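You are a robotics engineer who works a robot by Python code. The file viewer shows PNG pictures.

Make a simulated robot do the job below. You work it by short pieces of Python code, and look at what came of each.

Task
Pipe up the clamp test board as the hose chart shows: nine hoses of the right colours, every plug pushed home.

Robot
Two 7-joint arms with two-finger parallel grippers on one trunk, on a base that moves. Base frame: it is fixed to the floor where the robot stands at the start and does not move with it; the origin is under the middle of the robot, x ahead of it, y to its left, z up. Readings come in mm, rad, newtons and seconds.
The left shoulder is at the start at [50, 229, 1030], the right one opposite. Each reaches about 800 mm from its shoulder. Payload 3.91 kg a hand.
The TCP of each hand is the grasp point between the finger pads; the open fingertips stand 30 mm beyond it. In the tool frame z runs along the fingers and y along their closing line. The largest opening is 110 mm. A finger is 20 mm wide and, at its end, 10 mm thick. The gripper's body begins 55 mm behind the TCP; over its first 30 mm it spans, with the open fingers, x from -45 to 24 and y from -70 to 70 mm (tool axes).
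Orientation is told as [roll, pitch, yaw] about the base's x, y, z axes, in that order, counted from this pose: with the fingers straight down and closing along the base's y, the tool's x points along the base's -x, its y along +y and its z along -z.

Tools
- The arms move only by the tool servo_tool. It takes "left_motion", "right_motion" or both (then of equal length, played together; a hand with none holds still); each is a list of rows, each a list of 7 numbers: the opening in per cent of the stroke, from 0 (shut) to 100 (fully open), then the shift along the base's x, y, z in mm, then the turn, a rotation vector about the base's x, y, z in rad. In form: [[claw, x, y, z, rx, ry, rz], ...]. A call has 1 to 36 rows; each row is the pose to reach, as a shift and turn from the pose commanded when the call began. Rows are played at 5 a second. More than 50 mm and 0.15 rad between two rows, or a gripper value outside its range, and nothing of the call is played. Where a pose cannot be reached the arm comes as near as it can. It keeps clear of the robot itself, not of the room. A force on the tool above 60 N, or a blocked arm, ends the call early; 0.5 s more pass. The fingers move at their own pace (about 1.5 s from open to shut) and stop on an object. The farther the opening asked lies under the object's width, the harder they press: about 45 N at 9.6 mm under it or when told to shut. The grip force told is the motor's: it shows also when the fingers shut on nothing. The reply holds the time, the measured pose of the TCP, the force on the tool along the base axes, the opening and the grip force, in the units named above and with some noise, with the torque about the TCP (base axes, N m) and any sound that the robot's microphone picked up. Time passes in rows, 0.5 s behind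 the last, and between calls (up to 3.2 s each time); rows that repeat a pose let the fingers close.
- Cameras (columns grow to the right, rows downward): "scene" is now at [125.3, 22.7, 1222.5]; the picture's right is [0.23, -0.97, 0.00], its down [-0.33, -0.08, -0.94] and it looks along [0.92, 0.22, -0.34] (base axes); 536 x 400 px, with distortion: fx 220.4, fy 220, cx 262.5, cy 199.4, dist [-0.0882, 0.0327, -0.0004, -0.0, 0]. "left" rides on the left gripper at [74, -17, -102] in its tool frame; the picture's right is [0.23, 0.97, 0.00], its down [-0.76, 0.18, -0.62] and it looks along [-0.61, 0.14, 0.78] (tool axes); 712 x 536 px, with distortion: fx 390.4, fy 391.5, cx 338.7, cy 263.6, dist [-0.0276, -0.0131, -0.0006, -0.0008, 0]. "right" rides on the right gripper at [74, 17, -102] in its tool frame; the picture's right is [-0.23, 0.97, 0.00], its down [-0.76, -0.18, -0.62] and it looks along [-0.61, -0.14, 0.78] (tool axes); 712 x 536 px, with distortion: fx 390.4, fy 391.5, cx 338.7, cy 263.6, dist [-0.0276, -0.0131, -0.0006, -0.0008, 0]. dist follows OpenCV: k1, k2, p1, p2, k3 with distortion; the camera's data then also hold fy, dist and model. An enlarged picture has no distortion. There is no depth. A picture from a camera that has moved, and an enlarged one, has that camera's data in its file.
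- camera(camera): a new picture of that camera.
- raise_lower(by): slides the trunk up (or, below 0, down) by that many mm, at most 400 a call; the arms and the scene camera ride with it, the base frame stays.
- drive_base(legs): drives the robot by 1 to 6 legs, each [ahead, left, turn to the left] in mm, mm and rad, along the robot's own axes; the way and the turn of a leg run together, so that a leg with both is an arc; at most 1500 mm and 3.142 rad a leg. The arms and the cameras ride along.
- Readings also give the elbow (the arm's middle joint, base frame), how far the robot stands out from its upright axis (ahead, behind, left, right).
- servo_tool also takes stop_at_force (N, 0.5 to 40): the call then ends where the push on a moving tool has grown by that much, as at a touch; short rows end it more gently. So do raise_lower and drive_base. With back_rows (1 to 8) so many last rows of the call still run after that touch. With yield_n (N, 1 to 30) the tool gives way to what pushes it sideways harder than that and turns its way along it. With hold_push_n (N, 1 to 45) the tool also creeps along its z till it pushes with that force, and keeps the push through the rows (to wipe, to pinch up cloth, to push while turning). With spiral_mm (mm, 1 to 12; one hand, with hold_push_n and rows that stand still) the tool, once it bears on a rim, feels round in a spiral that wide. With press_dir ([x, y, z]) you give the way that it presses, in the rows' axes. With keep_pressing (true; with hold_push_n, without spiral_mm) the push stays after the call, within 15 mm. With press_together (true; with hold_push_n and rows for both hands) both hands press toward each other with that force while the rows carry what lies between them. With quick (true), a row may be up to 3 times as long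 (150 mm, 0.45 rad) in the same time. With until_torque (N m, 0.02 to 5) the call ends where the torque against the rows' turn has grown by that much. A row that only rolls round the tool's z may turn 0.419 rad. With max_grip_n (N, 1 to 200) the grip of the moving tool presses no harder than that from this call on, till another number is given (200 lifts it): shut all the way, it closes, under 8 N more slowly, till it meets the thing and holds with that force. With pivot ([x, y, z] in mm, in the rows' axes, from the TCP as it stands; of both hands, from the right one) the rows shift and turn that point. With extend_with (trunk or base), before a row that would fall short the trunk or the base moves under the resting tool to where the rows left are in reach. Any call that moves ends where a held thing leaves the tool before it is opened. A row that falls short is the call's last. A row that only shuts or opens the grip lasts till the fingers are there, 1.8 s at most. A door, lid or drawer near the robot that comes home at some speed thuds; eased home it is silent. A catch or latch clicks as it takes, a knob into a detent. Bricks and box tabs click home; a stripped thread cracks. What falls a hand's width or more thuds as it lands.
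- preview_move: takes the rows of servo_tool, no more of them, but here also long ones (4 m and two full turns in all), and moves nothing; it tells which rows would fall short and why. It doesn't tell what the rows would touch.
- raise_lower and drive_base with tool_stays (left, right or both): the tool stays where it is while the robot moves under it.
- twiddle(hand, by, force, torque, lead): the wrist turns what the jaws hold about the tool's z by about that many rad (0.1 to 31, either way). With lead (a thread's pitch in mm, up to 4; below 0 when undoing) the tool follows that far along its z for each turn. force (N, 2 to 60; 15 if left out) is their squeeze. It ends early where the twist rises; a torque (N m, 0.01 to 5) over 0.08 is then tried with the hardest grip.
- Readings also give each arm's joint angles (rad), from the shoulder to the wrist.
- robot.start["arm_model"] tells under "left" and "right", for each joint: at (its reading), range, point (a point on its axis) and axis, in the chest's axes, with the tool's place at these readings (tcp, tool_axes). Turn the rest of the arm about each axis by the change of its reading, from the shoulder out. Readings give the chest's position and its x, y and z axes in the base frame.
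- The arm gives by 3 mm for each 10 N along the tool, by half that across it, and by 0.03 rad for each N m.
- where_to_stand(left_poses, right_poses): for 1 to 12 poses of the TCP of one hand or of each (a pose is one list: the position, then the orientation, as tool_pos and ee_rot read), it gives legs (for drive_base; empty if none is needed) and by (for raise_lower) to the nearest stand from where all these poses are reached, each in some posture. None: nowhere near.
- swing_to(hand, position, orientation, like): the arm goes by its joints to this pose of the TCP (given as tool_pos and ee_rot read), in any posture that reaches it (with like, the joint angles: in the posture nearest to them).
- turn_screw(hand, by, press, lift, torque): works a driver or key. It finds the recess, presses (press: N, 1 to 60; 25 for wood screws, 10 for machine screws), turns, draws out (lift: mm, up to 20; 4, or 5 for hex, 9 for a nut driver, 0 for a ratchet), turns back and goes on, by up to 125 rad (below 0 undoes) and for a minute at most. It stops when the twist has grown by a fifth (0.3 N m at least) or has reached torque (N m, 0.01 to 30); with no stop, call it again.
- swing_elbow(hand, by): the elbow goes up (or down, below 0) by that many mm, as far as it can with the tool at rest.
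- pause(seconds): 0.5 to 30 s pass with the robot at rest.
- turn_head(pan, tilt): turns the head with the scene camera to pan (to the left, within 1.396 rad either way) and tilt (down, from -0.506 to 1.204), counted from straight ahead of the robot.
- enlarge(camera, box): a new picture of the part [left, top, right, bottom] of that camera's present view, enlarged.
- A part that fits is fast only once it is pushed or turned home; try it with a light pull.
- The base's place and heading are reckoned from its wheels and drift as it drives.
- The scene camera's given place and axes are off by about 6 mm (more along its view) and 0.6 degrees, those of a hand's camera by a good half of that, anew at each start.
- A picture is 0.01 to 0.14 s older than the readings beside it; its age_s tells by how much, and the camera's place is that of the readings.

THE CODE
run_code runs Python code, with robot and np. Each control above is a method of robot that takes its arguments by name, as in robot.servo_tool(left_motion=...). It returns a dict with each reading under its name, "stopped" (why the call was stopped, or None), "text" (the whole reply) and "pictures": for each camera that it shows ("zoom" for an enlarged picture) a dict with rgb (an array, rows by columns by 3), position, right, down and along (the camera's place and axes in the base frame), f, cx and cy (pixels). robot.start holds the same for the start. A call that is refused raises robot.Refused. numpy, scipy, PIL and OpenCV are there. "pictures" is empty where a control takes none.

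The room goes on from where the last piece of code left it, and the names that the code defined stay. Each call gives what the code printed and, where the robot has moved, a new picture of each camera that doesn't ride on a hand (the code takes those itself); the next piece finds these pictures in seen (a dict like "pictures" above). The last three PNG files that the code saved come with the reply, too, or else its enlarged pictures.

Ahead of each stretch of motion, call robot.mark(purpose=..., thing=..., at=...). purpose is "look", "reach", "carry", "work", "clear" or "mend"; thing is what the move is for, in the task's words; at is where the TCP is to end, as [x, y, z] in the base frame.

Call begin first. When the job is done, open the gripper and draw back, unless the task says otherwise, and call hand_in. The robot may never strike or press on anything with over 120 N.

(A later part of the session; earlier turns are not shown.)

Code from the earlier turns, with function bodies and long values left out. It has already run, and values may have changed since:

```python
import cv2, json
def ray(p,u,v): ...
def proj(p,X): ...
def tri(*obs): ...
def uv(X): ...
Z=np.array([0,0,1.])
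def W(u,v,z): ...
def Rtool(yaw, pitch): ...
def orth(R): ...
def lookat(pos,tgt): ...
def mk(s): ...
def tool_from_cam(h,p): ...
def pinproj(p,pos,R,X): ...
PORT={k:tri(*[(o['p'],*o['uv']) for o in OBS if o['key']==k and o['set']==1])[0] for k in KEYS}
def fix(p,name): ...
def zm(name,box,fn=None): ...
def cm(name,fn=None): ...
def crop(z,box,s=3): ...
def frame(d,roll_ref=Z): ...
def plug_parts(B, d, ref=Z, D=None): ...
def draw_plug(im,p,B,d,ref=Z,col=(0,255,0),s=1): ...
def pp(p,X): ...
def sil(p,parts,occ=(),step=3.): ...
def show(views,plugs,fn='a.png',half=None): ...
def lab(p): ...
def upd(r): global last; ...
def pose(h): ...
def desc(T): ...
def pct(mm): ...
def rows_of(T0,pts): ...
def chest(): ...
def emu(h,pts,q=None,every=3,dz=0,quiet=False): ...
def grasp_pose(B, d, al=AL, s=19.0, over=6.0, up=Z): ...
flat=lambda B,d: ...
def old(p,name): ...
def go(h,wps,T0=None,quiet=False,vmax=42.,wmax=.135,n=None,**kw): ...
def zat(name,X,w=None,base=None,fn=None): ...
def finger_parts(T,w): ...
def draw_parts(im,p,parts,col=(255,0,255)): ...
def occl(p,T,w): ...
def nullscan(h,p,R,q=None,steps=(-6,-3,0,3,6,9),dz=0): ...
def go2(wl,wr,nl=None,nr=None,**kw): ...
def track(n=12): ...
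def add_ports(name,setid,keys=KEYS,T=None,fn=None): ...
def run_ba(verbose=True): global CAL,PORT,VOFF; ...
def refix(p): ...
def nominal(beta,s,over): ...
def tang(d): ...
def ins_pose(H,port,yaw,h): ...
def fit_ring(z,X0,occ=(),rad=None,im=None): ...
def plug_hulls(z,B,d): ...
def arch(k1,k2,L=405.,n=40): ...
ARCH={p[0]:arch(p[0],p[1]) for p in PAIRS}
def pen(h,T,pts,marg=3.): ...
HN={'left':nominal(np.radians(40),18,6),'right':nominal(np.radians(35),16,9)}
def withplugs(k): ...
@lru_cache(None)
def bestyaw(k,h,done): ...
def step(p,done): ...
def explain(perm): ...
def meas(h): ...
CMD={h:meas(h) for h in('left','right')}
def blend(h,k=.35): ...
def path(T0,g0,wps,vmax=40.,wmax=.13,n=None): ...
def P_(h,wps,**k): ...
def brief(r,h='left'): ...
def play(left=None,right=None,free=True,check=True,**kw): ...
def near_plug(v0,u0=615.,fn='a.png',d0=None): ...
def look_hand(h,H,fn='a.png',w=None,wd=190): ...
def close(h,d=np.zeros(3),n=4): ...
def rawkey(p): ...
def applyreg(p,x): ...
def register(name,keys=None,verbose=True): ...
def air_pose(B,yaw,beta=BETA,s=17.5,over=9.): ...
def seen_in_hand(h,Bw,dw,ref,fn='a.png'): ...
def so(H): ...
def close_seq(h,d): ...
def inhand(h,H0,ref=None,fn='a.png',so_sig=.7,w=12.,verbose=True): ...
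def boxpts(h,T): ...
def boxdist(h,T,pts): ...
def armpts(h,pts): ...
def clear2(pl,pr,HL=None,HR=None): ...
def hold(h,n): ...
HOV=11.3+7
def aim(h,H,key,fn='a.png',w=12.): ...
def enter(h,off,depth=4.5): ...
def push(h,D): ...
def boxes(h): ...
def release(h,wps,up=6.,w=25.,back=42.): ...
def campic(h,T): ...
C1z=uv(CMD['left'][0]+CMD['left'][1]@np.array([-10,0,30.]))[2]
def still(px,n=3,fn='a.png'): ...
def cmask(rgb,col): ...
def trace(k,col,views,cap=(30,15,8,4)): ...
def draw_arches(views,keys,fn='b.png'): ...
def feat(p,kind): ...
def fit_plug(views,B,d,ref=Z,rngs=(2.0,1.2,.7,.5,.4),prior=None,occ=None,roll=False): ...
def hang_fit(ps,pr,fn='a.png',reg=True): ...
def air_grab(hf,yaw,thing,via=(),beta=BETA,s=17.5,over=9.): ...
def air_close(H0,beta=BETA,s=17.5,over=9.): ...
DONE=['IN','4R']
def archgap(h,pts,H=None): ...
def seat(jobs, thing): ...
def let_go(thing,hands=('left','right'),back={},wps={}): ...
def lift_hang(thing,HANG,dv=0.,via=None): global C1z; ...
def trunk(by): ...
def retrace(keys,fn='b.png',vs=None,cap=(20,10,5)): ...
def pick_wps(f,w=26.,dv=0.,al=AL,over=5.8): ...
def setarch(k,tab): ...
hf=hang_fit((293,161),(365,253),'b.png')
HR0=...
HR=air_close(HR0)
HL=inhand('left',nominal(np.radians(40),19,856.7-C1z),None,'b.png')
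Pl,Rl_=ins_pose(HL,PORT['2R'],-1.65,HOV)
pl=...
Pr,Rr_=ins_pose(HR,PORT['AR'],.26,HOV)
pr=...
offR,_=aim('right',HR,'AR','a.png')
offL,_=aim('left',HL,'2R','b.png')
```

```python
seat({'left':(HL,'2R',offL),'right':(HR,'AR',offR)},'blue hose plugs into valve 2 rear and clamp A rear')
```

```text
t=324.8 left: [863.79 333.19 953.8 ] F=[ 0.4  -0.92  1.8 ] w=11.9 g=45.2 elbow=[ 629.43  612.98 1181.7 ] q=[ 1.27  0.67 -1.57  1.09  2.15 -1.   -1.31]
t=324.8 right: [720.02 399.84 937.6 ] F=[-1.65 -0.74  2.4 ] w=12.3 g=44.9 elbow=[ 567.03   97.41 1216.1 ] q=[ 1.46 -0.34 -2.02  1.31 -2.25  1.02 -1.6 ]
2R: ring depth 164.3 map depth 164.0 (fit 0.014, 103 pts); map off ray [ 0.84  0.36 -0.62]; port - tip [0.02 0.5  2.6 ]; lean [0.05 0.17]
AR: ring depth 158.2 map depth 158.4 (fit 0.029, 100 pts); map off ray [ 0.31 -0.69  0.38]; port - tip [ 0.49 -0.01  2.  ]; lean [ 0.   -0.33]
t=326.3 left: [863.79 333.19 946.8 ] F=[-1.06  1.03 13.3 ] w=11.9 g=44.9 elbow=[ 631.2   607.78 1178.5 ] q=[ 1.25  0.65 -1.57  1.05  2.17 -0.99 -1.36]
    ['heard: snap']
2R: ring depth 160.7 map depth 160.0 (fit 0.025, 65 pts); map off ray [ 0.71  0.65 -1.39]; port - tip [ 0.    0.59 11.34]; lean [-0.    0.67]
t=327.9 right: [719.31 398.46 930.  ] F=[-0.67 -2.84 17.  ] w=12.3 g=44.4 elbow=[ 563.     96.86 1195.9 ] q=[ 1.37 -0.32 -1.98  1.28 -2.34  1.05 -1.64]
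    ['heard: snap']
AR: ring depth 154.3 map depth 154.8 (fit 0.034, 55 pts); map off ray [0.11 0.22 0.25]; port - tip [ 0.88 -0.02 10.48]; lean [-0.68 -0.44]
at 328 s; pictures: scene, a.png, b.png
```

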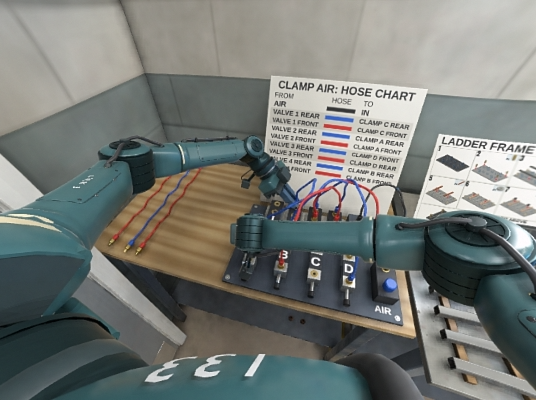

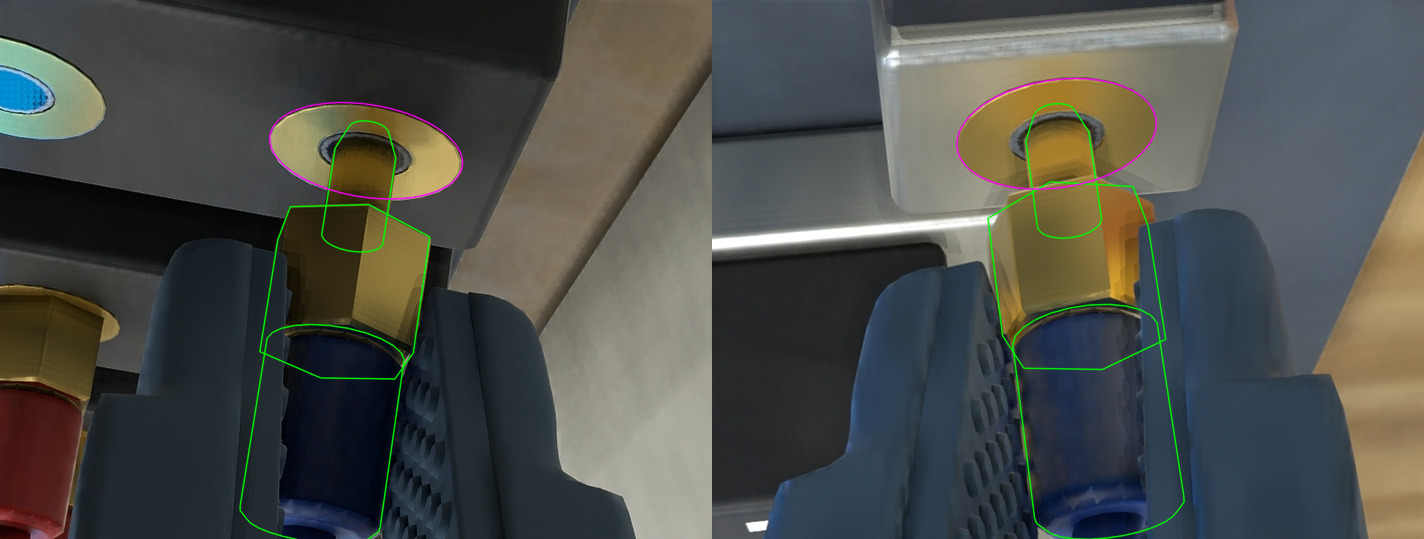

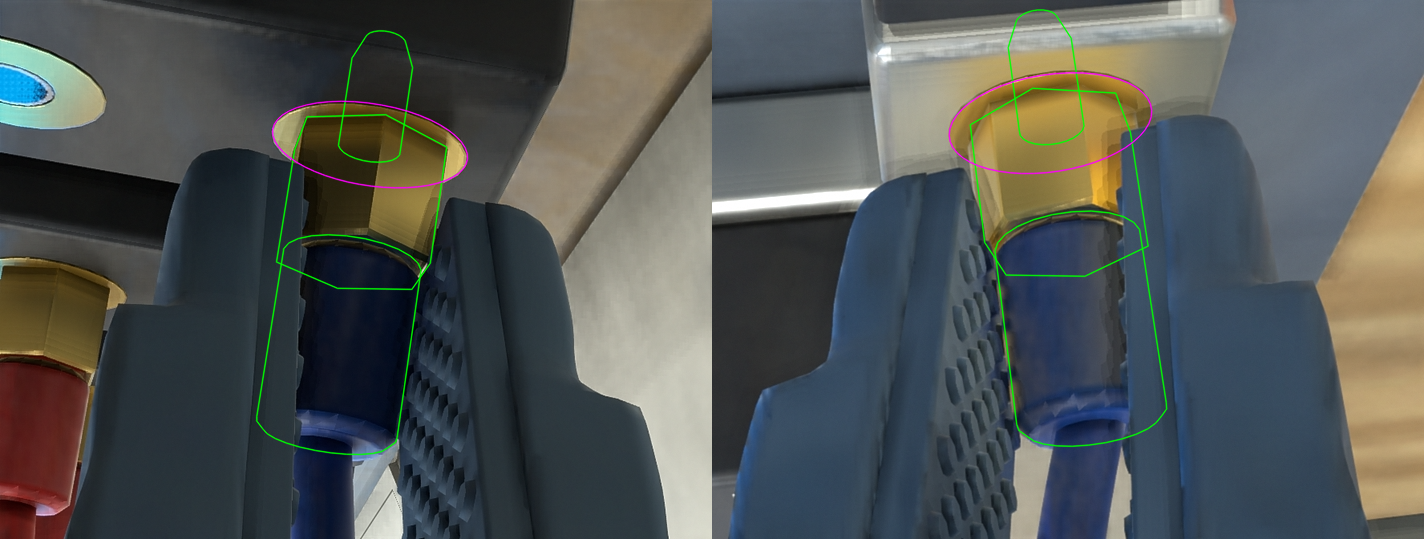

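```python
DONE.append('2R')
let_go('blue hose, valve 2 rear to clamp A rear')
LV=[cm('left','b.png'),cm('right','c.png')]
COL='red';f=near_plug(740,620)
wp,Pg=pick_wps(f,26,dv=0)
pl=P_('left',[(W(858,450,1030),Rtool(-1.25,-.35),26),(W(800,600,1010),Rtool(-.42,.35),26),(W(700,708,945),Rtool(-.08,.78),26)]+wp)
READY3=(W(625,165,1205),Rtool(.7,-.55),44)
pr=P_('right',[(W(650,370,1060),Rtool(.35,-.6),30),(W(628,280,1165),Rtool(.55,-.58),38),READY3])
q,mx,me=emu('left',pl,every=4);clear2(pl,pr);archgap('left',pl);archgap('right',pr)
print(pp(campic('right',READY3),[W(778,327,1140)]))
```

```text
left unload 8.693977220742454
right unload 8.996069578624883
t=330.0 left: [865.6  361.06 979.8 ] F=[0.29 0.41 0.  ] w=25.3 g=0.0 elbow=[ 620.21  628.73 1196.6 ] q=[ 1.3   0.74 -1.55  1.14  2.15 -1.06 -1.31]
    off command [-0.17  0.65  1.4 ]
t=330.0 right: [698.13 391.8  965.8 ] F=[ 0.95 -0.01  0.  ] w=25.2 g=0.1 elbow=[ 572.25   80.39 1219.1 ] q=[ 1.46 -0.27 -1.93  1.46 -2.3   1.15 -1.59]
    off command [ 0.89 -0.43  0.76]
plug [617.2  739.22 856.5 ] [1.   0.01 0.  ] 0.142 [array([617.2 , 739.21]), array([617.2 , 739.22]), array([617.19, 739.22])]
0 [865.73 367.32 985.02] elbow [ 621.53  637.86 1201.63] [ 1.32  0.76 -1.57  1.16  2.13 -1.05 -1.26] err 0.001
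4 [ 858.06  449.58 1030.  ] elbow [ 596.67  684.21 1260.22] [ 1.59  0.94 -1.77  1.44  1.81 -1.1  -0.63] err 0.000
8 [ 838.23  522.68 1024.79] elbow [ 595.94  684.56 1274.93] [ 1.68  0.94 -1.88  1.38  1.75 -1.37 -0.24] err 0.000
12 [ 800.62  598.84 1010.24] elbow [ 594.28  686.65 1273.74] [ 1.68  0.95 -1.99  1.27  1.76 -1.62  0.05] err 0.000
16 [703.55 705.22 947.48] elbow [ 574.33  707.35 1234.8 ] [ 1.48  1.03 -2.11  1.04  1.9  -1.79  0.03] err 0.000
20 [651.05 739.31 882.99] elbow [ 567.47  706.6  1197.63] [ 1.27  1.02 -2.14  0.89  1.99 -1.72 -0.05] err 0.001
22 [651.05 739.31 877.84] elbow [ 569.23  703.71 1193.68] [ 1.25  1.01 -2.14  0.87  1.99 -1.71 -0.06] err 0.000
gap [103, 118, 135, 145, 160, 189, 221, 256, 297, 333, 357, 369, 381, 403, 425, 441, 449, 459, 462, 457, 453, 451, 451] | left elbow v max 717
left arch gap (min,row,end) {'IN': (209, 0, 555), '4R': (93, 0, 358), '4F': (103, 0, 358), '3F': (85, 0, 428), '3R': (85, 0, 434), '2R': (24, 0, 274)} rows 23
right arch gap (min,row,end) {'IN': (152, 10, 152), '4R': (54, 0, 185), '4F': (20, 0, 180), '3F': (155, 0, 163), '3R': (127, 7, 138), '2R': (17, 0, 246)} rows 11
[[405.23 267.  ]]
at 330 s; pictures: scene, b.png, c.png, a.png
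```

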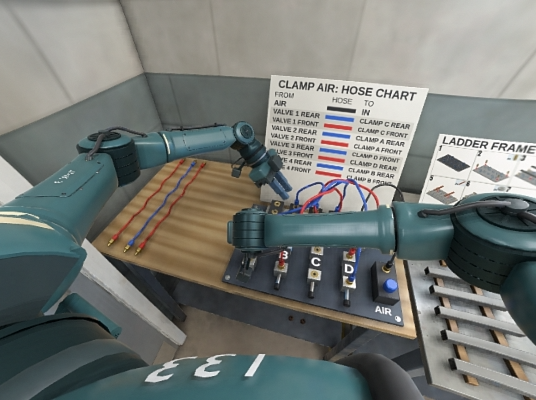

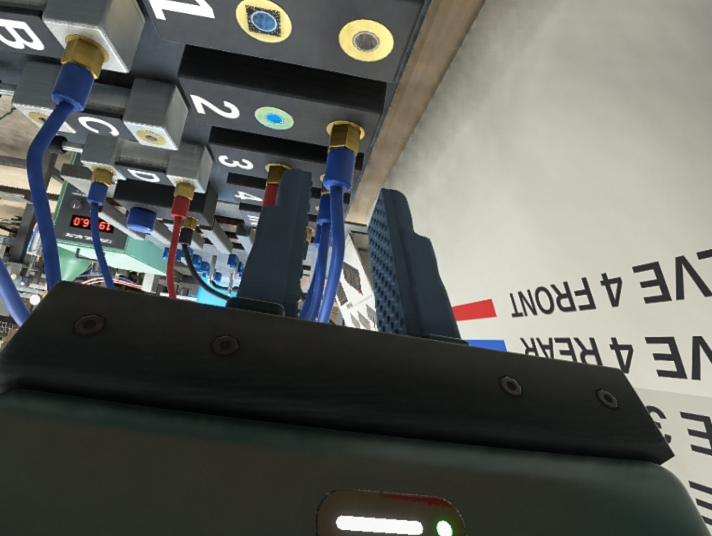

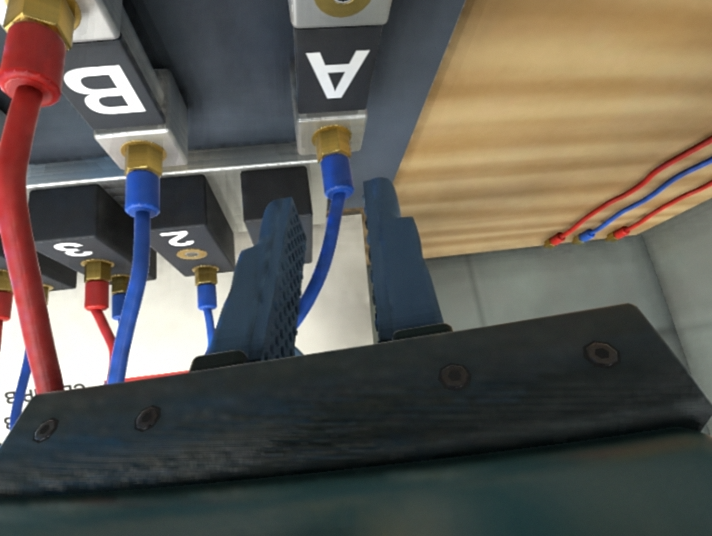

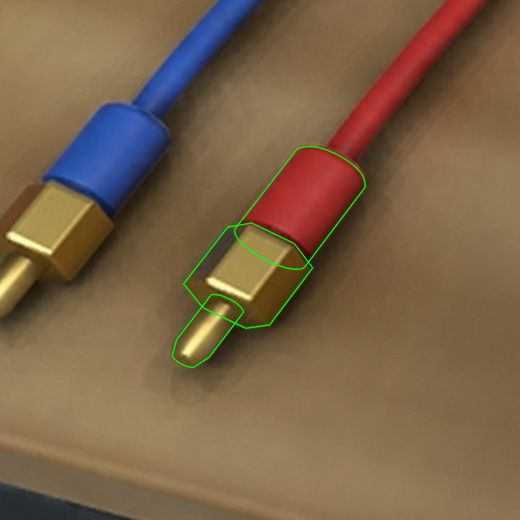

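```python
READY3=(W(630,165,1208),Rtool(.82,-.55),44);print(pp(campic('right',READY3),[W(778,327,1140)]))
pr=P_('right',[(W(650,370,1060),Rtool(.35,-.6),30),(W(630,280,1165),Rtool(.6,-.58),38),READY3])
robot.mark(purpose='reach',thing='red hose for valve 2 front, near plug',at=[float(a) for a in Pg])
r=play(left=pl,right=pr)
look_hand('left',nominal(np.radians(40),18.5,6.1));
vs=[zm('scene',[215,150,395,310],'b.png'),cm('right','c.png')]
```

```text
[[379.2 267.7]]
t=334.8 left: [651.08 740.51 876.3 ] F=[ 0.69 -0.2   0.8 ] w=25.3 g=0.0 elbow=[ 570.86  702.1  1192.3 ] q=[ 1.23  1.   -2.11  0.85  1.98 -1.72 -0.07]
    off command [ 0.32  1.05 -0.8 ]
t=334.8 right: [ 630.72  166.23 1207.8 ] F=[ 0.    0.32 -0.1 ] w=44.0 g=0.1 elbow=[ 467.43 -189.45 1318.8 ] q=[ 1.79  0.69 -1.41  2.17 -1.52  1.23 -2.62]
    off command [0.85 1.3  0.09]
at 335 s; pictures: scene, a.png, b.png, c.png
```

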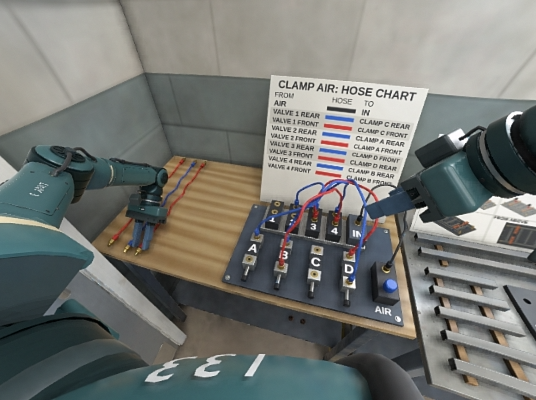

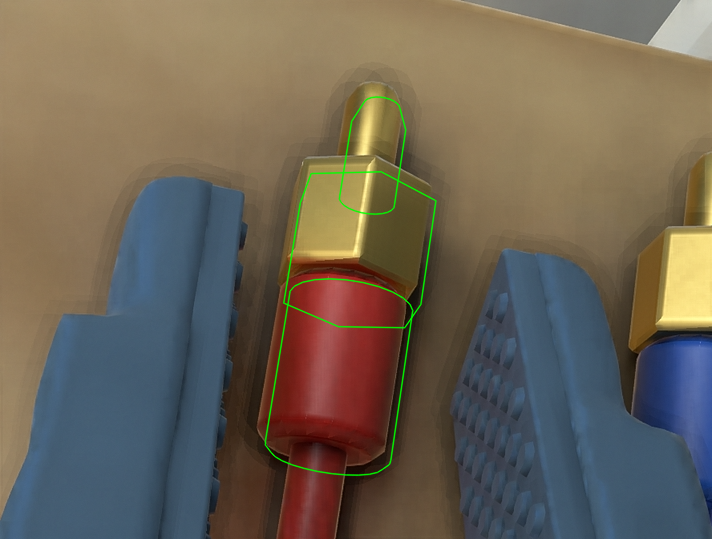

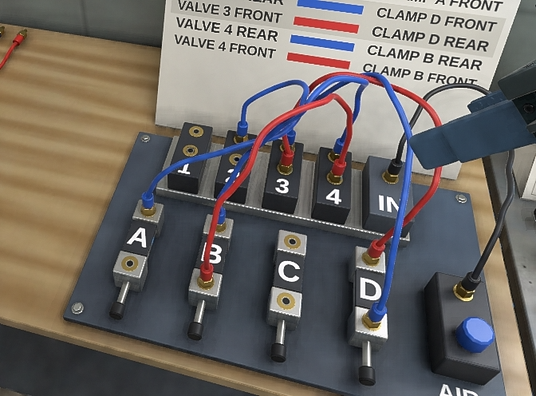

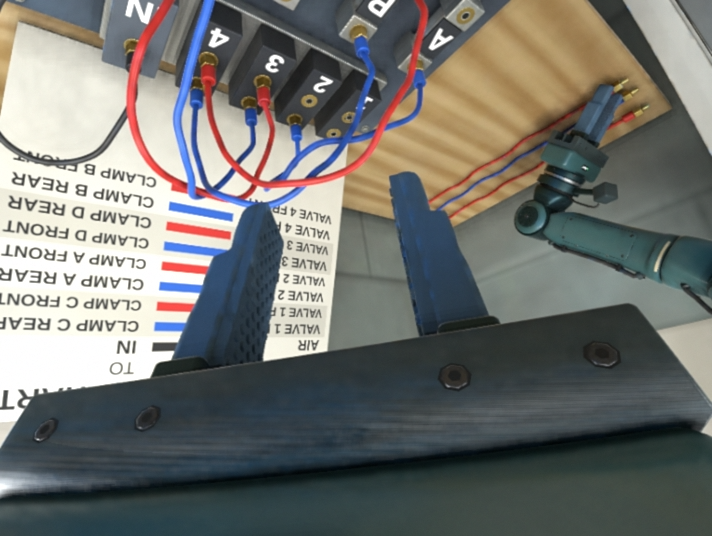

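```python
def trace_poly(k,views,polys):
    vv=[]
    for p,pl_ in zip(views,polys):
        im=np.zeros_like(p['rgb']);cv2.polylines(im,[np.array(pl_,np.int32)],False,(255,0,0),1);q=dict(p);q['rgb']=im;vv.append(q)
    # start from the same share of length along both drawn lines
    def samp(pl_):
        a=np.array(pl_,float);s=np.r_[0,np.cumsum(np.linalg.norm(np.diff(a,axis=0),axis=1))];t=np.linspace(0,s[-1],160);return np.stack([np.interp(t,s,a[:,i]) for i in(0,1)],1)
    A,B=samp(polys[0]),samp(polys[1]);ra=np.array([ray(views[0],*a)[1] for a in A]);rb=np.array([ray(views[1],*b)[1] for b in B]);bl=views[1]['position']-views[0]['position']
    n=np.cross(ra[:,None],rb[None]);C=np.abs(n@bl)/np.linalg.norm(n,axis=2)
    D=np.full(C.shape,1e9);D[0,0]=C[0,0]
    for i in range(160):
        for j in range(160):
            if i or j: D[i,j]=C[i,j]+min(D[i-1,j-1] if i and j else 1e9,(D[i-1,j]+1) if i else 1e9,(D[i,j-1]+1) if j else 1e9)
    i=j=159;pts=[]
    while i or j:
        pts.append(tri((views[0],*A[i]),(views[1],*B[j]))[0]);c=[(D[i-1,j-1] if i and j else 1e9,i-1,j-1),(D[i-1,j]+1 if i else 1e9,i-1,j),(D[i,j-1]+1 if j else 1e9,i,j-1)];_,i,j=min(c)
    from scipy.ndimage import gaussian_filter1d
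    X=gaussian_filter1d(np.array(pts[::-1]),4,axis=0,mode='nearest');s=np.r_[0,np.cumsum(np.linalg.norm(np.diff(X,axis=0),axis=1))];t=np.linspace(0,s[-1],41)
    ARCH[k]=np.stack([np.interp(t,s,X[:,i]) for i in range(3)],1);print(k,'len %.0f'%s[-1],'\n',np.array([uv(a) for a in ARCH[k][::4]]).round().T)
Z1=zm('scene',[245,165,335,250],'a.png');Z2=zm('right',[170,40,450,250],'b.png')
```

```text
at 335 s; pictures: a.png, b.png
```

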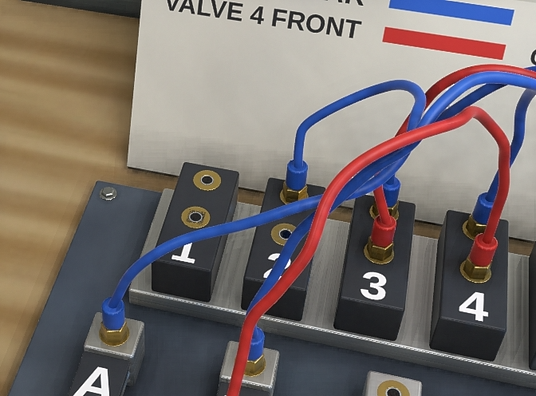

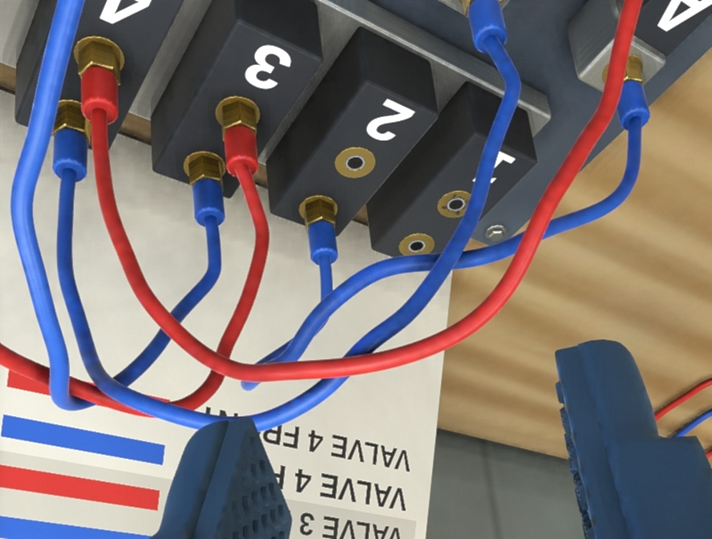

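```python
trace_poly('2R',[Z1,Z2],[[(297,165),(302,132),(325,110),(362,95),(400,84),(415,90),(420,106),(412,140),(385,172),(345,193),(300,208),(250,222),(195,236),(150,256),(124,280),(114,305)],
 [(323,260),(326,295),(315,325),(285,352),(255,372),(247,384),(262,376),(290,350),(325,308),(360,280),(400,265),(450,261),(500,250),(550,228),(600,208),(628,180),(635,125)]])
for k in ('2F',):
    for y in np.radians([-120,-110,-100,-90,-80,-70,-60]):
        P0,R0_=ins_pose(HN['left'],PORT[k],y,0);print(round(np.degrees(y)),end=' ');archgap('left',[(P0,R0_,0)])
```

```text
2R len 386 
 [[ 864.  868.  861.  840.  805.  773.  748.  741.  740.  737.  735.]
 [ 314.  303.  278.  259.  252.  265.  293.  326.  358.  385.  401.]
 [ 946.  982. 1011. 1036. 1048. 1035. 1031. 1014.  992.  965.  930.]]
-120 left arch gap (min,row,end) {'IN': (164, 0, 164), '4R': (65, 0, 65), '4F': (94, 0, 94), '3F': (43, 0, 43), '3R': (43, 0, 43), '2R': (3, 0, 3)} rows 1
-110 left arch gap (min,row,end) {'IN': (168, 0, 168), '4R': (54, 0, 54), '4F': (85, 0, 85), '3F': (47, 0, 47), '3R': (45, 0, 45), '2R': (6, 0, 6)} rows 1
-100 left arch gap (min,row,end) {'IN': (172, 0, 172), '4R': (44, 0, 44), '4F': (75, 0, 75), '3F': (49, 0, 49), '3R': (48, 0, 48), '2R': (8, 0, 8)} rows 1
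-90 left arch gap (min,row,end) {'IN': (176, 0, 176), '4R': (34, 0, 34), '4F': (67, 0, 67), '3F': (50, 0, 50), '3R': (52, 0, 52), '2R': (8, 0, 8)} rows 1
-80 left arch gap (min,row,end) {'IN': (176, 0, 176), '4R': (24, 0, 24), '4F': (58, 0, 58), '3F': (49, 0, 49), '3R': (56, 0, 56), '2R': (9, 0, 9)} rows 1
-70 left arch gap (min,row,end) {'IN': (172, 0, 172), '4R': (17, 0, 17), '4F': (48, 0, 48), '3F': (46, 0, 46), '3R': (59, 0, 59), '2R': (5, 0, 5)} rows 1
-60 left arch gap (min,row,end) {'IN': (168, 0, 168), '4R': (12, 0, 12), '4F': (38, 0, 38), '3F': (42, 0, 42), '3R': (60, 0, 60), '2R': (-5, 0, -5)} rows 1
at 335 s; pictures: none, as the robot has not moved
```

```python
HANG2=(W(736,432,1486),Rtool(-1.2,-.68),0)
via=[(W(755,705,995),Rtool(0,.6),0),(W(835,640,1150),Rtool(0,.2),0),(W(848,592,1250),Rtool(-.1,-.1),0,20),(W(812,525,1390),Rtool(-.52,-.42),0,34),(W(772,475,1465),Rtool(-.88,-.58),0,32)]
lift_hang('red hose for valve 2 front',HANG2,dv=-.4,via=via)
```

```text
t=336.2 left: [651.18 740.54 876.4 ] F=[ 0.57  0.18 -0.5 ] w=11.8 g=45.2 elbow=[ 570.86  702.1  1192.3 ] q=[ 1.23  1.   -2.11  0.85  1.98 -1.72 -0.07]
    off command [ 0.28  1.06 -0.47]
C1z 850.4465619385185
0 [651.47 739.65 884.48] elbow [ 566.02  705.23 1196.25] [ 1.26  1.02 -2.11  0.88  1.97 -1.73 -0.06] err 0.000
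7 [ 805.25  672.02 1074.84] elbow [ 581.92  696.96 1287.3 ] [ 1.76  1.   -1.97  0.99  1.85 -1.83  0.15] err 0.000
14 [ 847.69  599.98 1233.48] elbow [ 563.72  700.25 1345.46] [ 2.08  1.   -1.84  1.23  1.75 -1.77  0.33] err 0.000
21 [ 792.15  498.96 1435.56] elbow [ 541.96  690.94 1400.86] [ 2.35  0.93 -1.57  1.32  1.93 -1.78  0.  ] err 0.000
26 [ 736.  432. 1486.] elbow [ 547.97  679.96 1408.16] [ 2.33  0.89 -1.4   1.32  2.19 -1.74 -0.24] err 0.000
27 elbow max 722.0377449519535 0.0004327171075262299
Traceback (most recent call last):
  File "code105", line 4, in <module>
    lift_hang('red hose for valve 2 front',HANG2,dv=-.4,via=via)
    ~~~~~~~~~^^^^^^^^^^^^^^^^^^^^^^^^^^^^^^^^^^^^^^^^^^^^^^^^^^^
  File "code80", line 10, in lift_hang
    if mx>722: raise RuntimeError('elbow')
               ^^^^^^^^^^^^^^^^^^^^^^^^^^^
RuntimeError: elbow
at 336 s; pictures: scene
```

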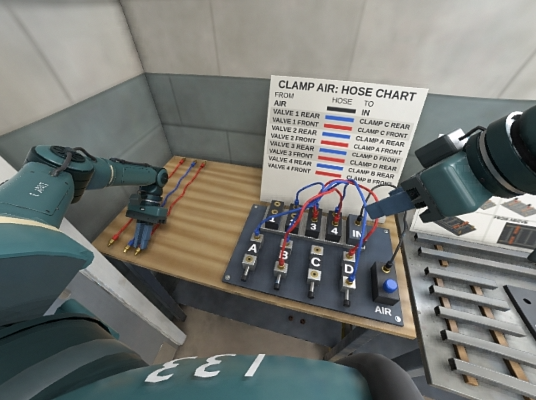

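```python
def lift_hang(thing,HANG,dv=0.,via=None,shut=True,first=(14,-3,28)):
    global C1z
    c=CMD['left'];c=(c[0]+W(0,dv,0),c[1])
    wps=[(c[0]+W(*first),c[1],0,22)]+via+[(*HANG,30)]
    q,mx,me=emu('left',path(c,0,wps),every=7);print('elbow max',mx,me)
    if mx>722 or me>.005: raise RuntimeError('elbow')
    if shut:
        play(left=close('left',W(0,dv,0)),check=False)
        C1z=uv(CMD['left'][0]+CMD['left'][1]@np.array([-10,0,30.]))[2];print('C1z',C1z)
    robot.mark(purpose='carry',thing=thing,at=[float(a) for a in HANG[0]])
    play(left=P_('left',wps))
    upd(robot.pause(seconds=22))
    cm('right','b.png');T=CMD['left'];hd=T[1][:,2]*np.array([1,1,0]);X=T[0]+hd/np.linalg.norm(hd)*123-Z*346
    px=proj(cm('scene'),X);print(uv(X),px,proj(cm('right'),X));still(px)
via=[(W(765,700,985),Rtool(0,.62),0),(W(835,640,1150),Rtool(0,.2),0),(W(848,592,1250),Rtool(-.1,-.1),0,20),(W(812,525,1390),Rtool(-.52,-.42),0,34),(W(772,475,1465),Rtool(-.88,-.58),0,32)]
lift_hang('red hose for valve 2 front',HANG2,via=via,shut=False)
```

```text
0 [652.76 739.49 882.67] elbow [ 567.52  703.2  1194.32] [ 1.25  1.01 -2.11  0.86  1.97 -1.73 -0.06] err 0.000
7 [ 809.27  669.36 1069.37] elbow [ 588.15  690.24 1285.99] [ 1.75  0.97 -1.99  0.95  1.87 -1.82  0.14] err 0.000
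14 [ 847.66  600.26 1233.02] elbow [ 563.19  700.08 1347.16] [ 2.09  1.   -1.86  1.23  1.76 -1.76  0.32] err 0.000
21 [ 792.28  499.11 1435.31] elbow [ 540.54  691.26 1402.26] [ 2.36  0.93 -1.59  1.32  1.94 -1.77  0.  ] err 0.000
26 [ 736.  432. 1486.] elbow [ 546.41  680.49 1409.48] [ 2.34  0.89 -1.42  1.32  2.2  -1.74 -0.24] err 0.000
elbow max 707.1074872636638 0.0008177323987521534
t=342.0 left: [ 735.99  431.7  1486.6 ] F=[-0.45 -0.56 -1.3 ] w=11.8 g=45.0 elbow=[ 543.39  683.25 1414.  ] q=[ 2.36  0.89 -1.45  1.32  2.21 -1.73 -0.25]
    off command [0.13 0.12 0.66]
[ 780.44  317.33 1140.23] [298.53 160.09] [366.41 269.71]
at 366 s; pictures: scene, b.png, a.png
```

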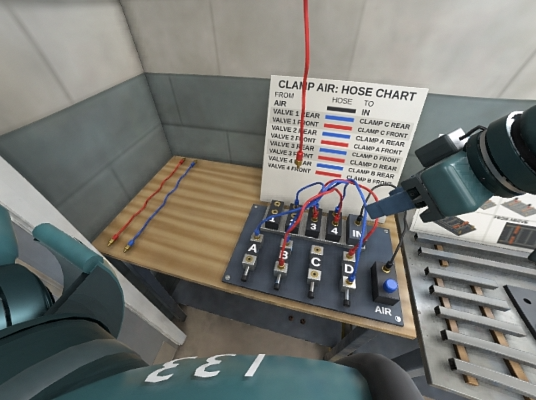

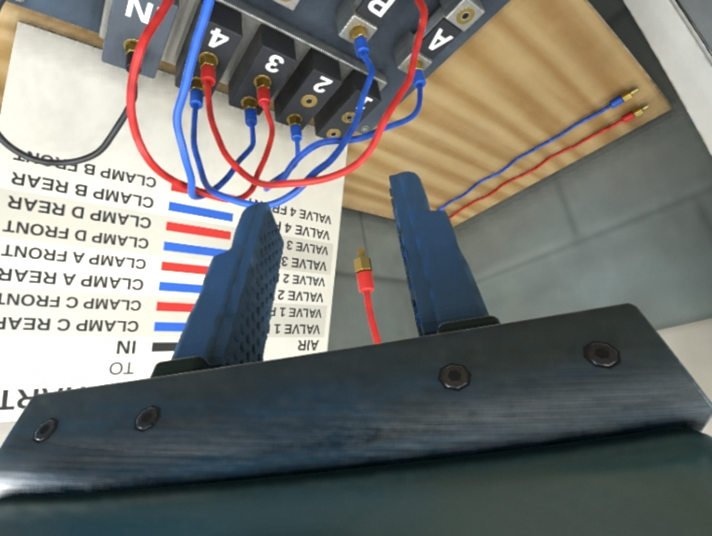

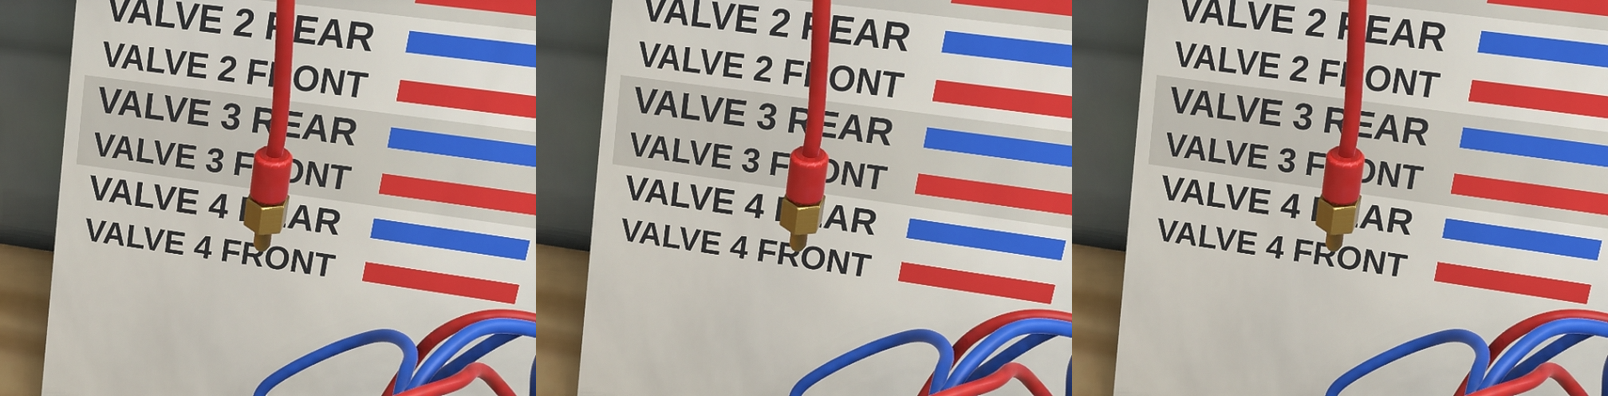

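```python
hf=hang_fit((299,160),(364,270),'b.png')
if hf[3]<.15 and abs(hf[1][2])>.995:
    HR0=air_grab(hf,.62,'red hose for clamp A front, hanging plug')
```

```text
scene registered on ['AF', 'CF', 'CR', '1F'] [ 0.02  0.   -0.01  0.09  0.1   0.1 ] rms 0.04
right registered on ['AF', '2F'] [-0.16 -0.2  -0.13 -0.37  0.79 -0.44] rms 0.01
rough [ 783.04  316.59 1138.97] [0.2, 0.2]
   [ 783.69  316.84 1128.75] [-0.   -0.01  1.  ] 0.107
   [ 783.6   316.74 1128.79] [ 0.   -0.01  1.  ] 0.105
   [ 783.69  316.84 1128.74] [-0.   -0.01  1.  ] 0.108
gap [285, 267, 243, 222, 204, 188, 174, 161, 155, 152] | left elbow v max 681
t=368.4 right: [ 769.52  306.57 1163.7 ] F=[-0.36 -0.85 -0.3 ] w=33.6 g=0.0 elbow=[ 563.73  -36.33 1304.5 ] q=[ 1.72  0.1  -1.56  1.54 -1.81  1.12 -2.44]
    off command [-0.39 -0.04 -1.44]
right no ports
by map   [ 6.85 -0.49 37.82] 34.9
by image [ 6.98  0.83 36.76] 34.9 0.056
s,over (15.653275910176482, 9.708943734854207) y 0.16761813911940307
at 368 s; pictures: scene, b.png, a.png
```

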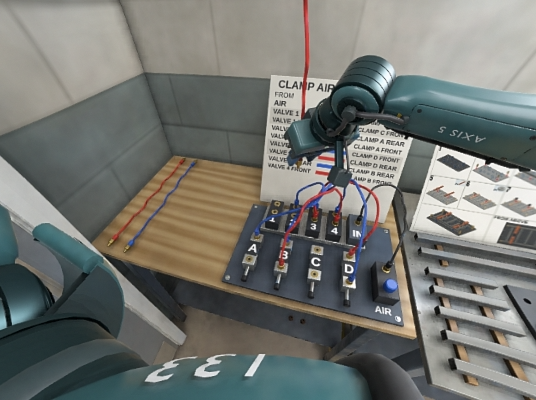

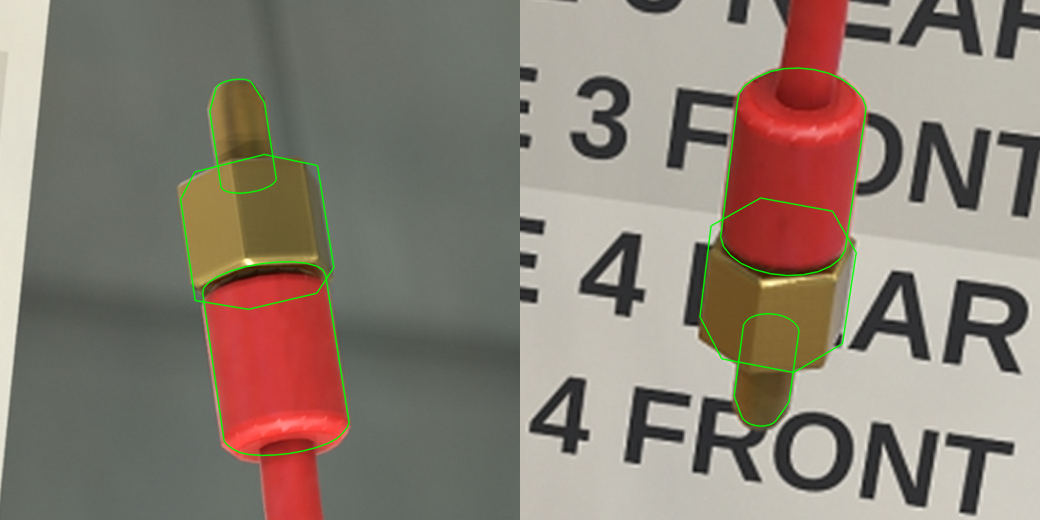

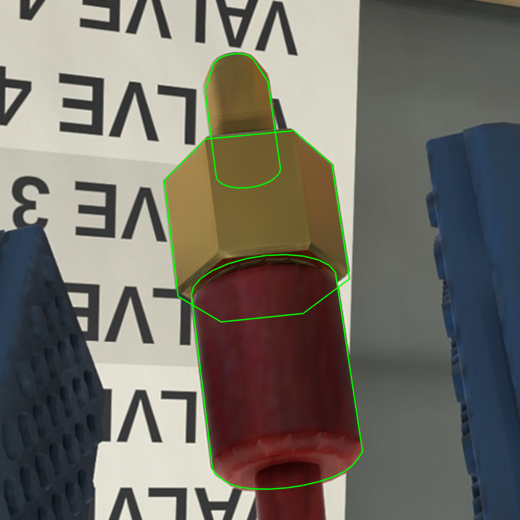

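```python
HR=air_close(HR0)
HL=inhand('left',nominal(np.radians(40),19.5,856.7-C1z),None,'b.png')
Pr,Rr_=ins_pose(HR,PORT['AF'],.36,HOV);Pl,Rl_=ins_pose(HL,PORT['2F'],-1.62,HOV)
pl=P_('left',[(W(820,395,1340),Rtool(-1.5,-.66),0,38),(Pl+W(4,18,190),Rl_,0,40),(Pl+W(-2,4,55),Rl_,0,36),(Pl+Z*12,Rl_,0,22),(Pl,Rl_,0,10)])
pr=hold('right',1)+P_('right',[(W(672,380,1150),Rtool(.48,-.61),0,24),(Pr+W(0,2,100),Rr_,0,22),(Pr+Z*15,Rr_,0,22),(Pr,Rr_,0,10)])
g=clear2(pl,pr,HL,HR);q,mx,me=emu('left',pl,every=6);q,_,me2=emu('right',pr,every=4);archgap('left',pl);archgap('right',pr)
```

```text
t=369.7 right: [ 770.79  306.87 1165.4 ] F=[-0.26 -0.19 -0.4 ] w=12.7 g=45.2 elbow=[ 564.7   -35.07 1307.  ] q=[ 1.72  0.1  -1.55  1.53 -1.8   1.12 -2.44]
    off command [ 0.03  0.84 -1.45]
right in hand [ 7.97 -0.22 38.84] ang 34.9 s,over [17.53  9.69] (prior [17.5   9.71] ) res [0.06 0.06 0.06]
left in hand [ 7.85  0.16 41.05] ang 40.4 s,over [19.98  6.44] (prior [19.5   6.25] ) res [0.09 0.09 0.09]
gap [148, 141, 134, 133, 128, 118, 110, 112, 116, 113, 110, 104, 99, 98, 98, 99, 99, 99] | left elbow v max 680
span [326, 302, 268, 242, 223, 208, 194, 187, 188, 192, 193, 189, 186, 186, 188, 188, 188, 188]
0 [ 743.49  429.82 1477.9 ] elbow [ 547.7   680.2  1407.95] [ 2.34  0.89 -1.45  1.32  2.21 -1.71 -0.28] err 0.000
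6 [ 826.61  380.16 1282.04] elbow [ 596.98  669.16 1328.52] [ 1.89  0.88 -1.52  1.37  2.2  -1.43 -0.77] err 0.000
12 [ 827.91  340.54 1045.72] elbow [ 611.23  660.68 1234.65] [ 1.46  0.86 -1.62  1.45  2.12 -1.   -1.05] err 0.000
17 [829.08 334.11 964.31] elbow [ 616.2   643.2  1197.73] [ 1.31  0.78 -1.64  1.34  2.12 -0.89 -1.18] err 0.000
0 [ 770.13  307.48 1165.97] elbow [ 565.67  -32.95 1307.  ] [ 1.72  0.1  -1.55  1.53 -1.8   1.12 -2.44] err 0.000
4 [ 699.86  358.68 1159.8 ] elbow [ 569.53    4.63 1320.95] [ 1.77 -0.02 -1.57  1.69 -1.91  1.22 -2.06] err 0.000
8 [ 657.84  392.15 1118.39] elbow [ 572.96   48.69 1310.17] [ 1.74 -0.17 -1.65  1.73 -2.02  1.28 -1.76] err 0.000
12 [ 648.51  399.88 1017.52] elbow [ 574.96   74.56 1258.16] [ 1.58 -0.26 -1.85  1.68 -2.23  1.23 -1.56] err 0.000
16 [648.51 398.4  950.5 ] elbow [ 571.21   82.85 1219.95] [ 1.46 -0.28 -1.99  1.6  -2.36  1.15 -1.51] err 0.000
17 [648.51 398.4  948.39] elbow [ 570.99   83.18 1218.68] [ 1.46 -0.28 -1.99  1.59 -2.36  1.15 -1.5 ] err 0.000
left arch gap (min,row,end) {'IN': (174, 15, 174), '4R': (42, 17, 42), '4F': (55, 14, 61), '3F': (49, 17, 49), '3R': (50, 17, 50), '2R': (8, 16, 8)} rows 18
right arch gap (min,row,end) {'IN': (166, 0, 274), '4R': (67, 0, 80), '4F': (32, 17, 32), '3F': (106, 0, 184), '3R': (100, 0, 170), '2R': (53, 14, 53)} rows 18
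at 370 s; pictures: scene, a.png, b.png
```

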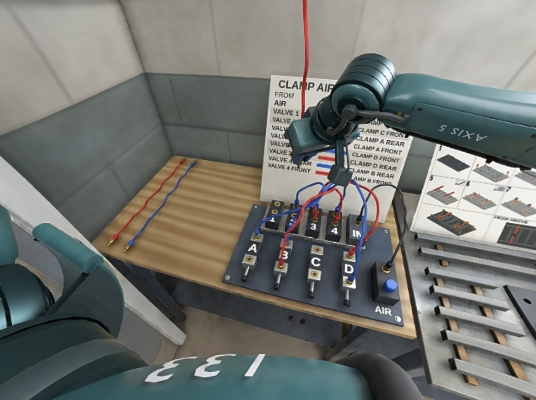

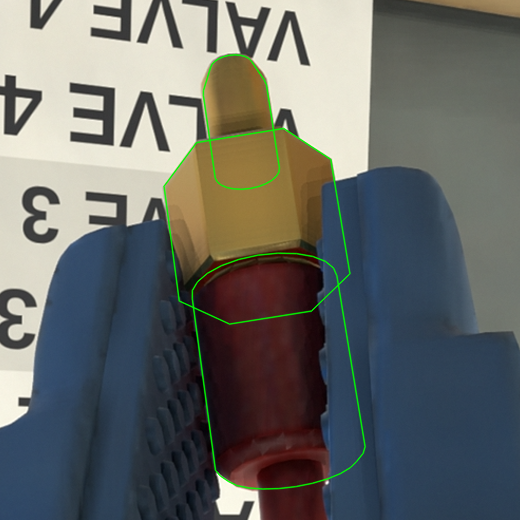

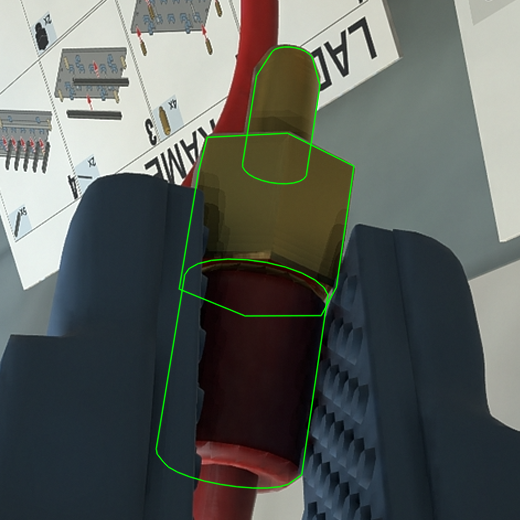

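```python
robot.mark(purpose='carry',thing='red hose, plugs to valve 2 front and clamp A front',at=[float(a) for a in Pl])
r=play(left=pl,right=pr)
offR,_=aim('right',HR,'AF','a.png');offL,_=aim('left',HL,'2F','b.png');zm('scene',[200,130,410,320],'c.png');
```

```text
t=373.6 left: [828.96 332.47 963.6 ] F=[ 0.74  0.97 -0.3 ] w=11.8 g=44.6 elbow=[ 619.93  644.38 1197.7 ] q=[ 1.3   0.78 -1.63  1.34  2.11 -0.88 -1.17]
    off command [ 0.2  -1.5  -0.89]
t=373.6 right: [648.74 397.24 948.6 ] F=[-0.42 -0.97 -0.3 ] w=12.7 g=44.8 elbow=[ 571.54   81.63 1220.7 ] q=[ 1.46 -0.28 -2.    1.6  -2.36  1.14 -1.5 ]
    off command [-0.62 -0.88  0.05]
AF: ring depth 163.4 map depth 163.3 (fit 0.035, 110 pts); map off ray [ 0.33 -0.14  0.42]; port - tip [ 0.21  1.08 -7.53]; lean [-0.31  0.26]
2F: ring depth 167.2 map depth 167.4 (fit 0.015, 111 pts); map off ray [ 0.31  0.33 -0.52]; port - tip [-0.69  1.29 -5.57]; lean [0.   0.06]
at 374 s; pictures: scene, a.png, b.png, c.png
```

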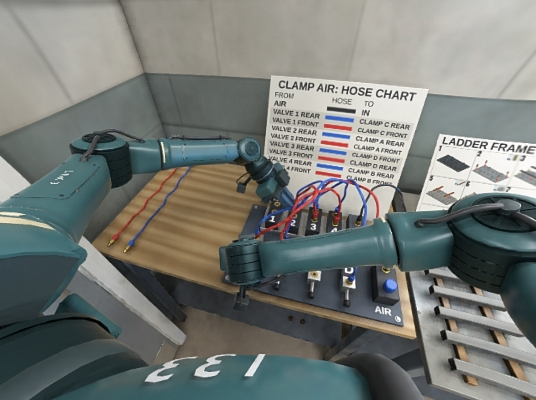

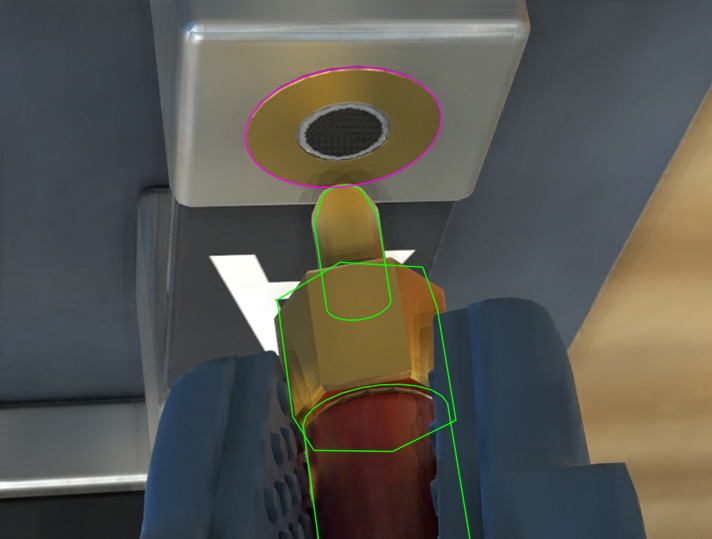

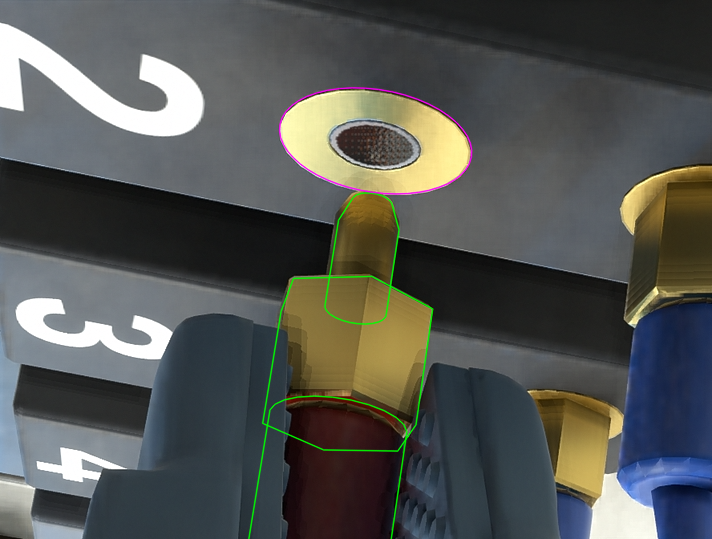

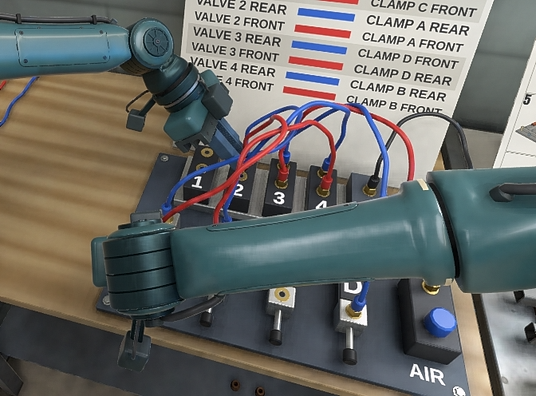

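```python
seat({'left':(HL,'2F',offL),'right':(HR,'AF',offR)},'red hose plugs into valve 2 front and clamp A front')
```

```text
t=374.9 left: [827.9 333.5 954.8] F=[ 0.24 -0.76  2.2 ] w=11.8 g=44.7 elbow=[ 615.03  644.61 1193.9 ] q=[ 1.27  0.78 -1.62  1.32  2.12 -0.88 -1.2 ]
t=374.9 right: [648.33 397.85 939.1 ] F=[-1.8  -2.57  5.  ] w=12.7 g=45.5 elbow=[ 568.76   87.04 1213.  ] q=[ 1.44 -0.29 -2.02  1.58 -2.38  1.13 -1.49]
2F: ring depth 164.8 map depth 165.0 (fit 0.016, 103 pts); map off ray [ 0.69  0.47 -0.82]; port - tip [-0.49 -0.18  2.25]; lean [0.05 0.41]
AF: ring depth 158.0 map depth 157.6 (fit 0.034, 98 pts); map off ray [0.04 0.18 0.12]; port - tip [ 0.41 -0.2   2.53]; lean [-0.36  0.33]
t=376.5 left: [827.06 335.12 946.6 ] F=[-1.39 -0.24 11.8 ] w=11.8 g=44.4 elbow=[ 614.29  638.07 1182.1 ] q=[ 1.25  0.77 -1.61  1.3   2.12 -0.87 -1.22]
    ['heard: snap']
2F: ring depth 161.3 map depth 161.0 (fit 0.022, 64 pts); map off ray [ 2.11  0.47 -0.68]; port - tip [-0.4  -0.22 11.07]; lean [-0.05  0.92]
t=378.1 right: [646.37 397.75 930.2 ] F=[-3.37 -6.22 19.2 ] w=12.7 g=45.0 elbow=[ 570.61   85.53 1209.1 ] q=[ 1.42 -0.29 -2.04  1.56 -2.41  1.12 -1.48]
    ['heard: snap']
AF: ring depth 154.7 map depth 154.8 (fit 0.029, 62 pts); map off ray [0.19 0.72 0.62]; port - tip [1.05 0.02 9.99]; lean [-1.12  0.07]
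at 378 s; pictures: scene, a.png, b.png
```

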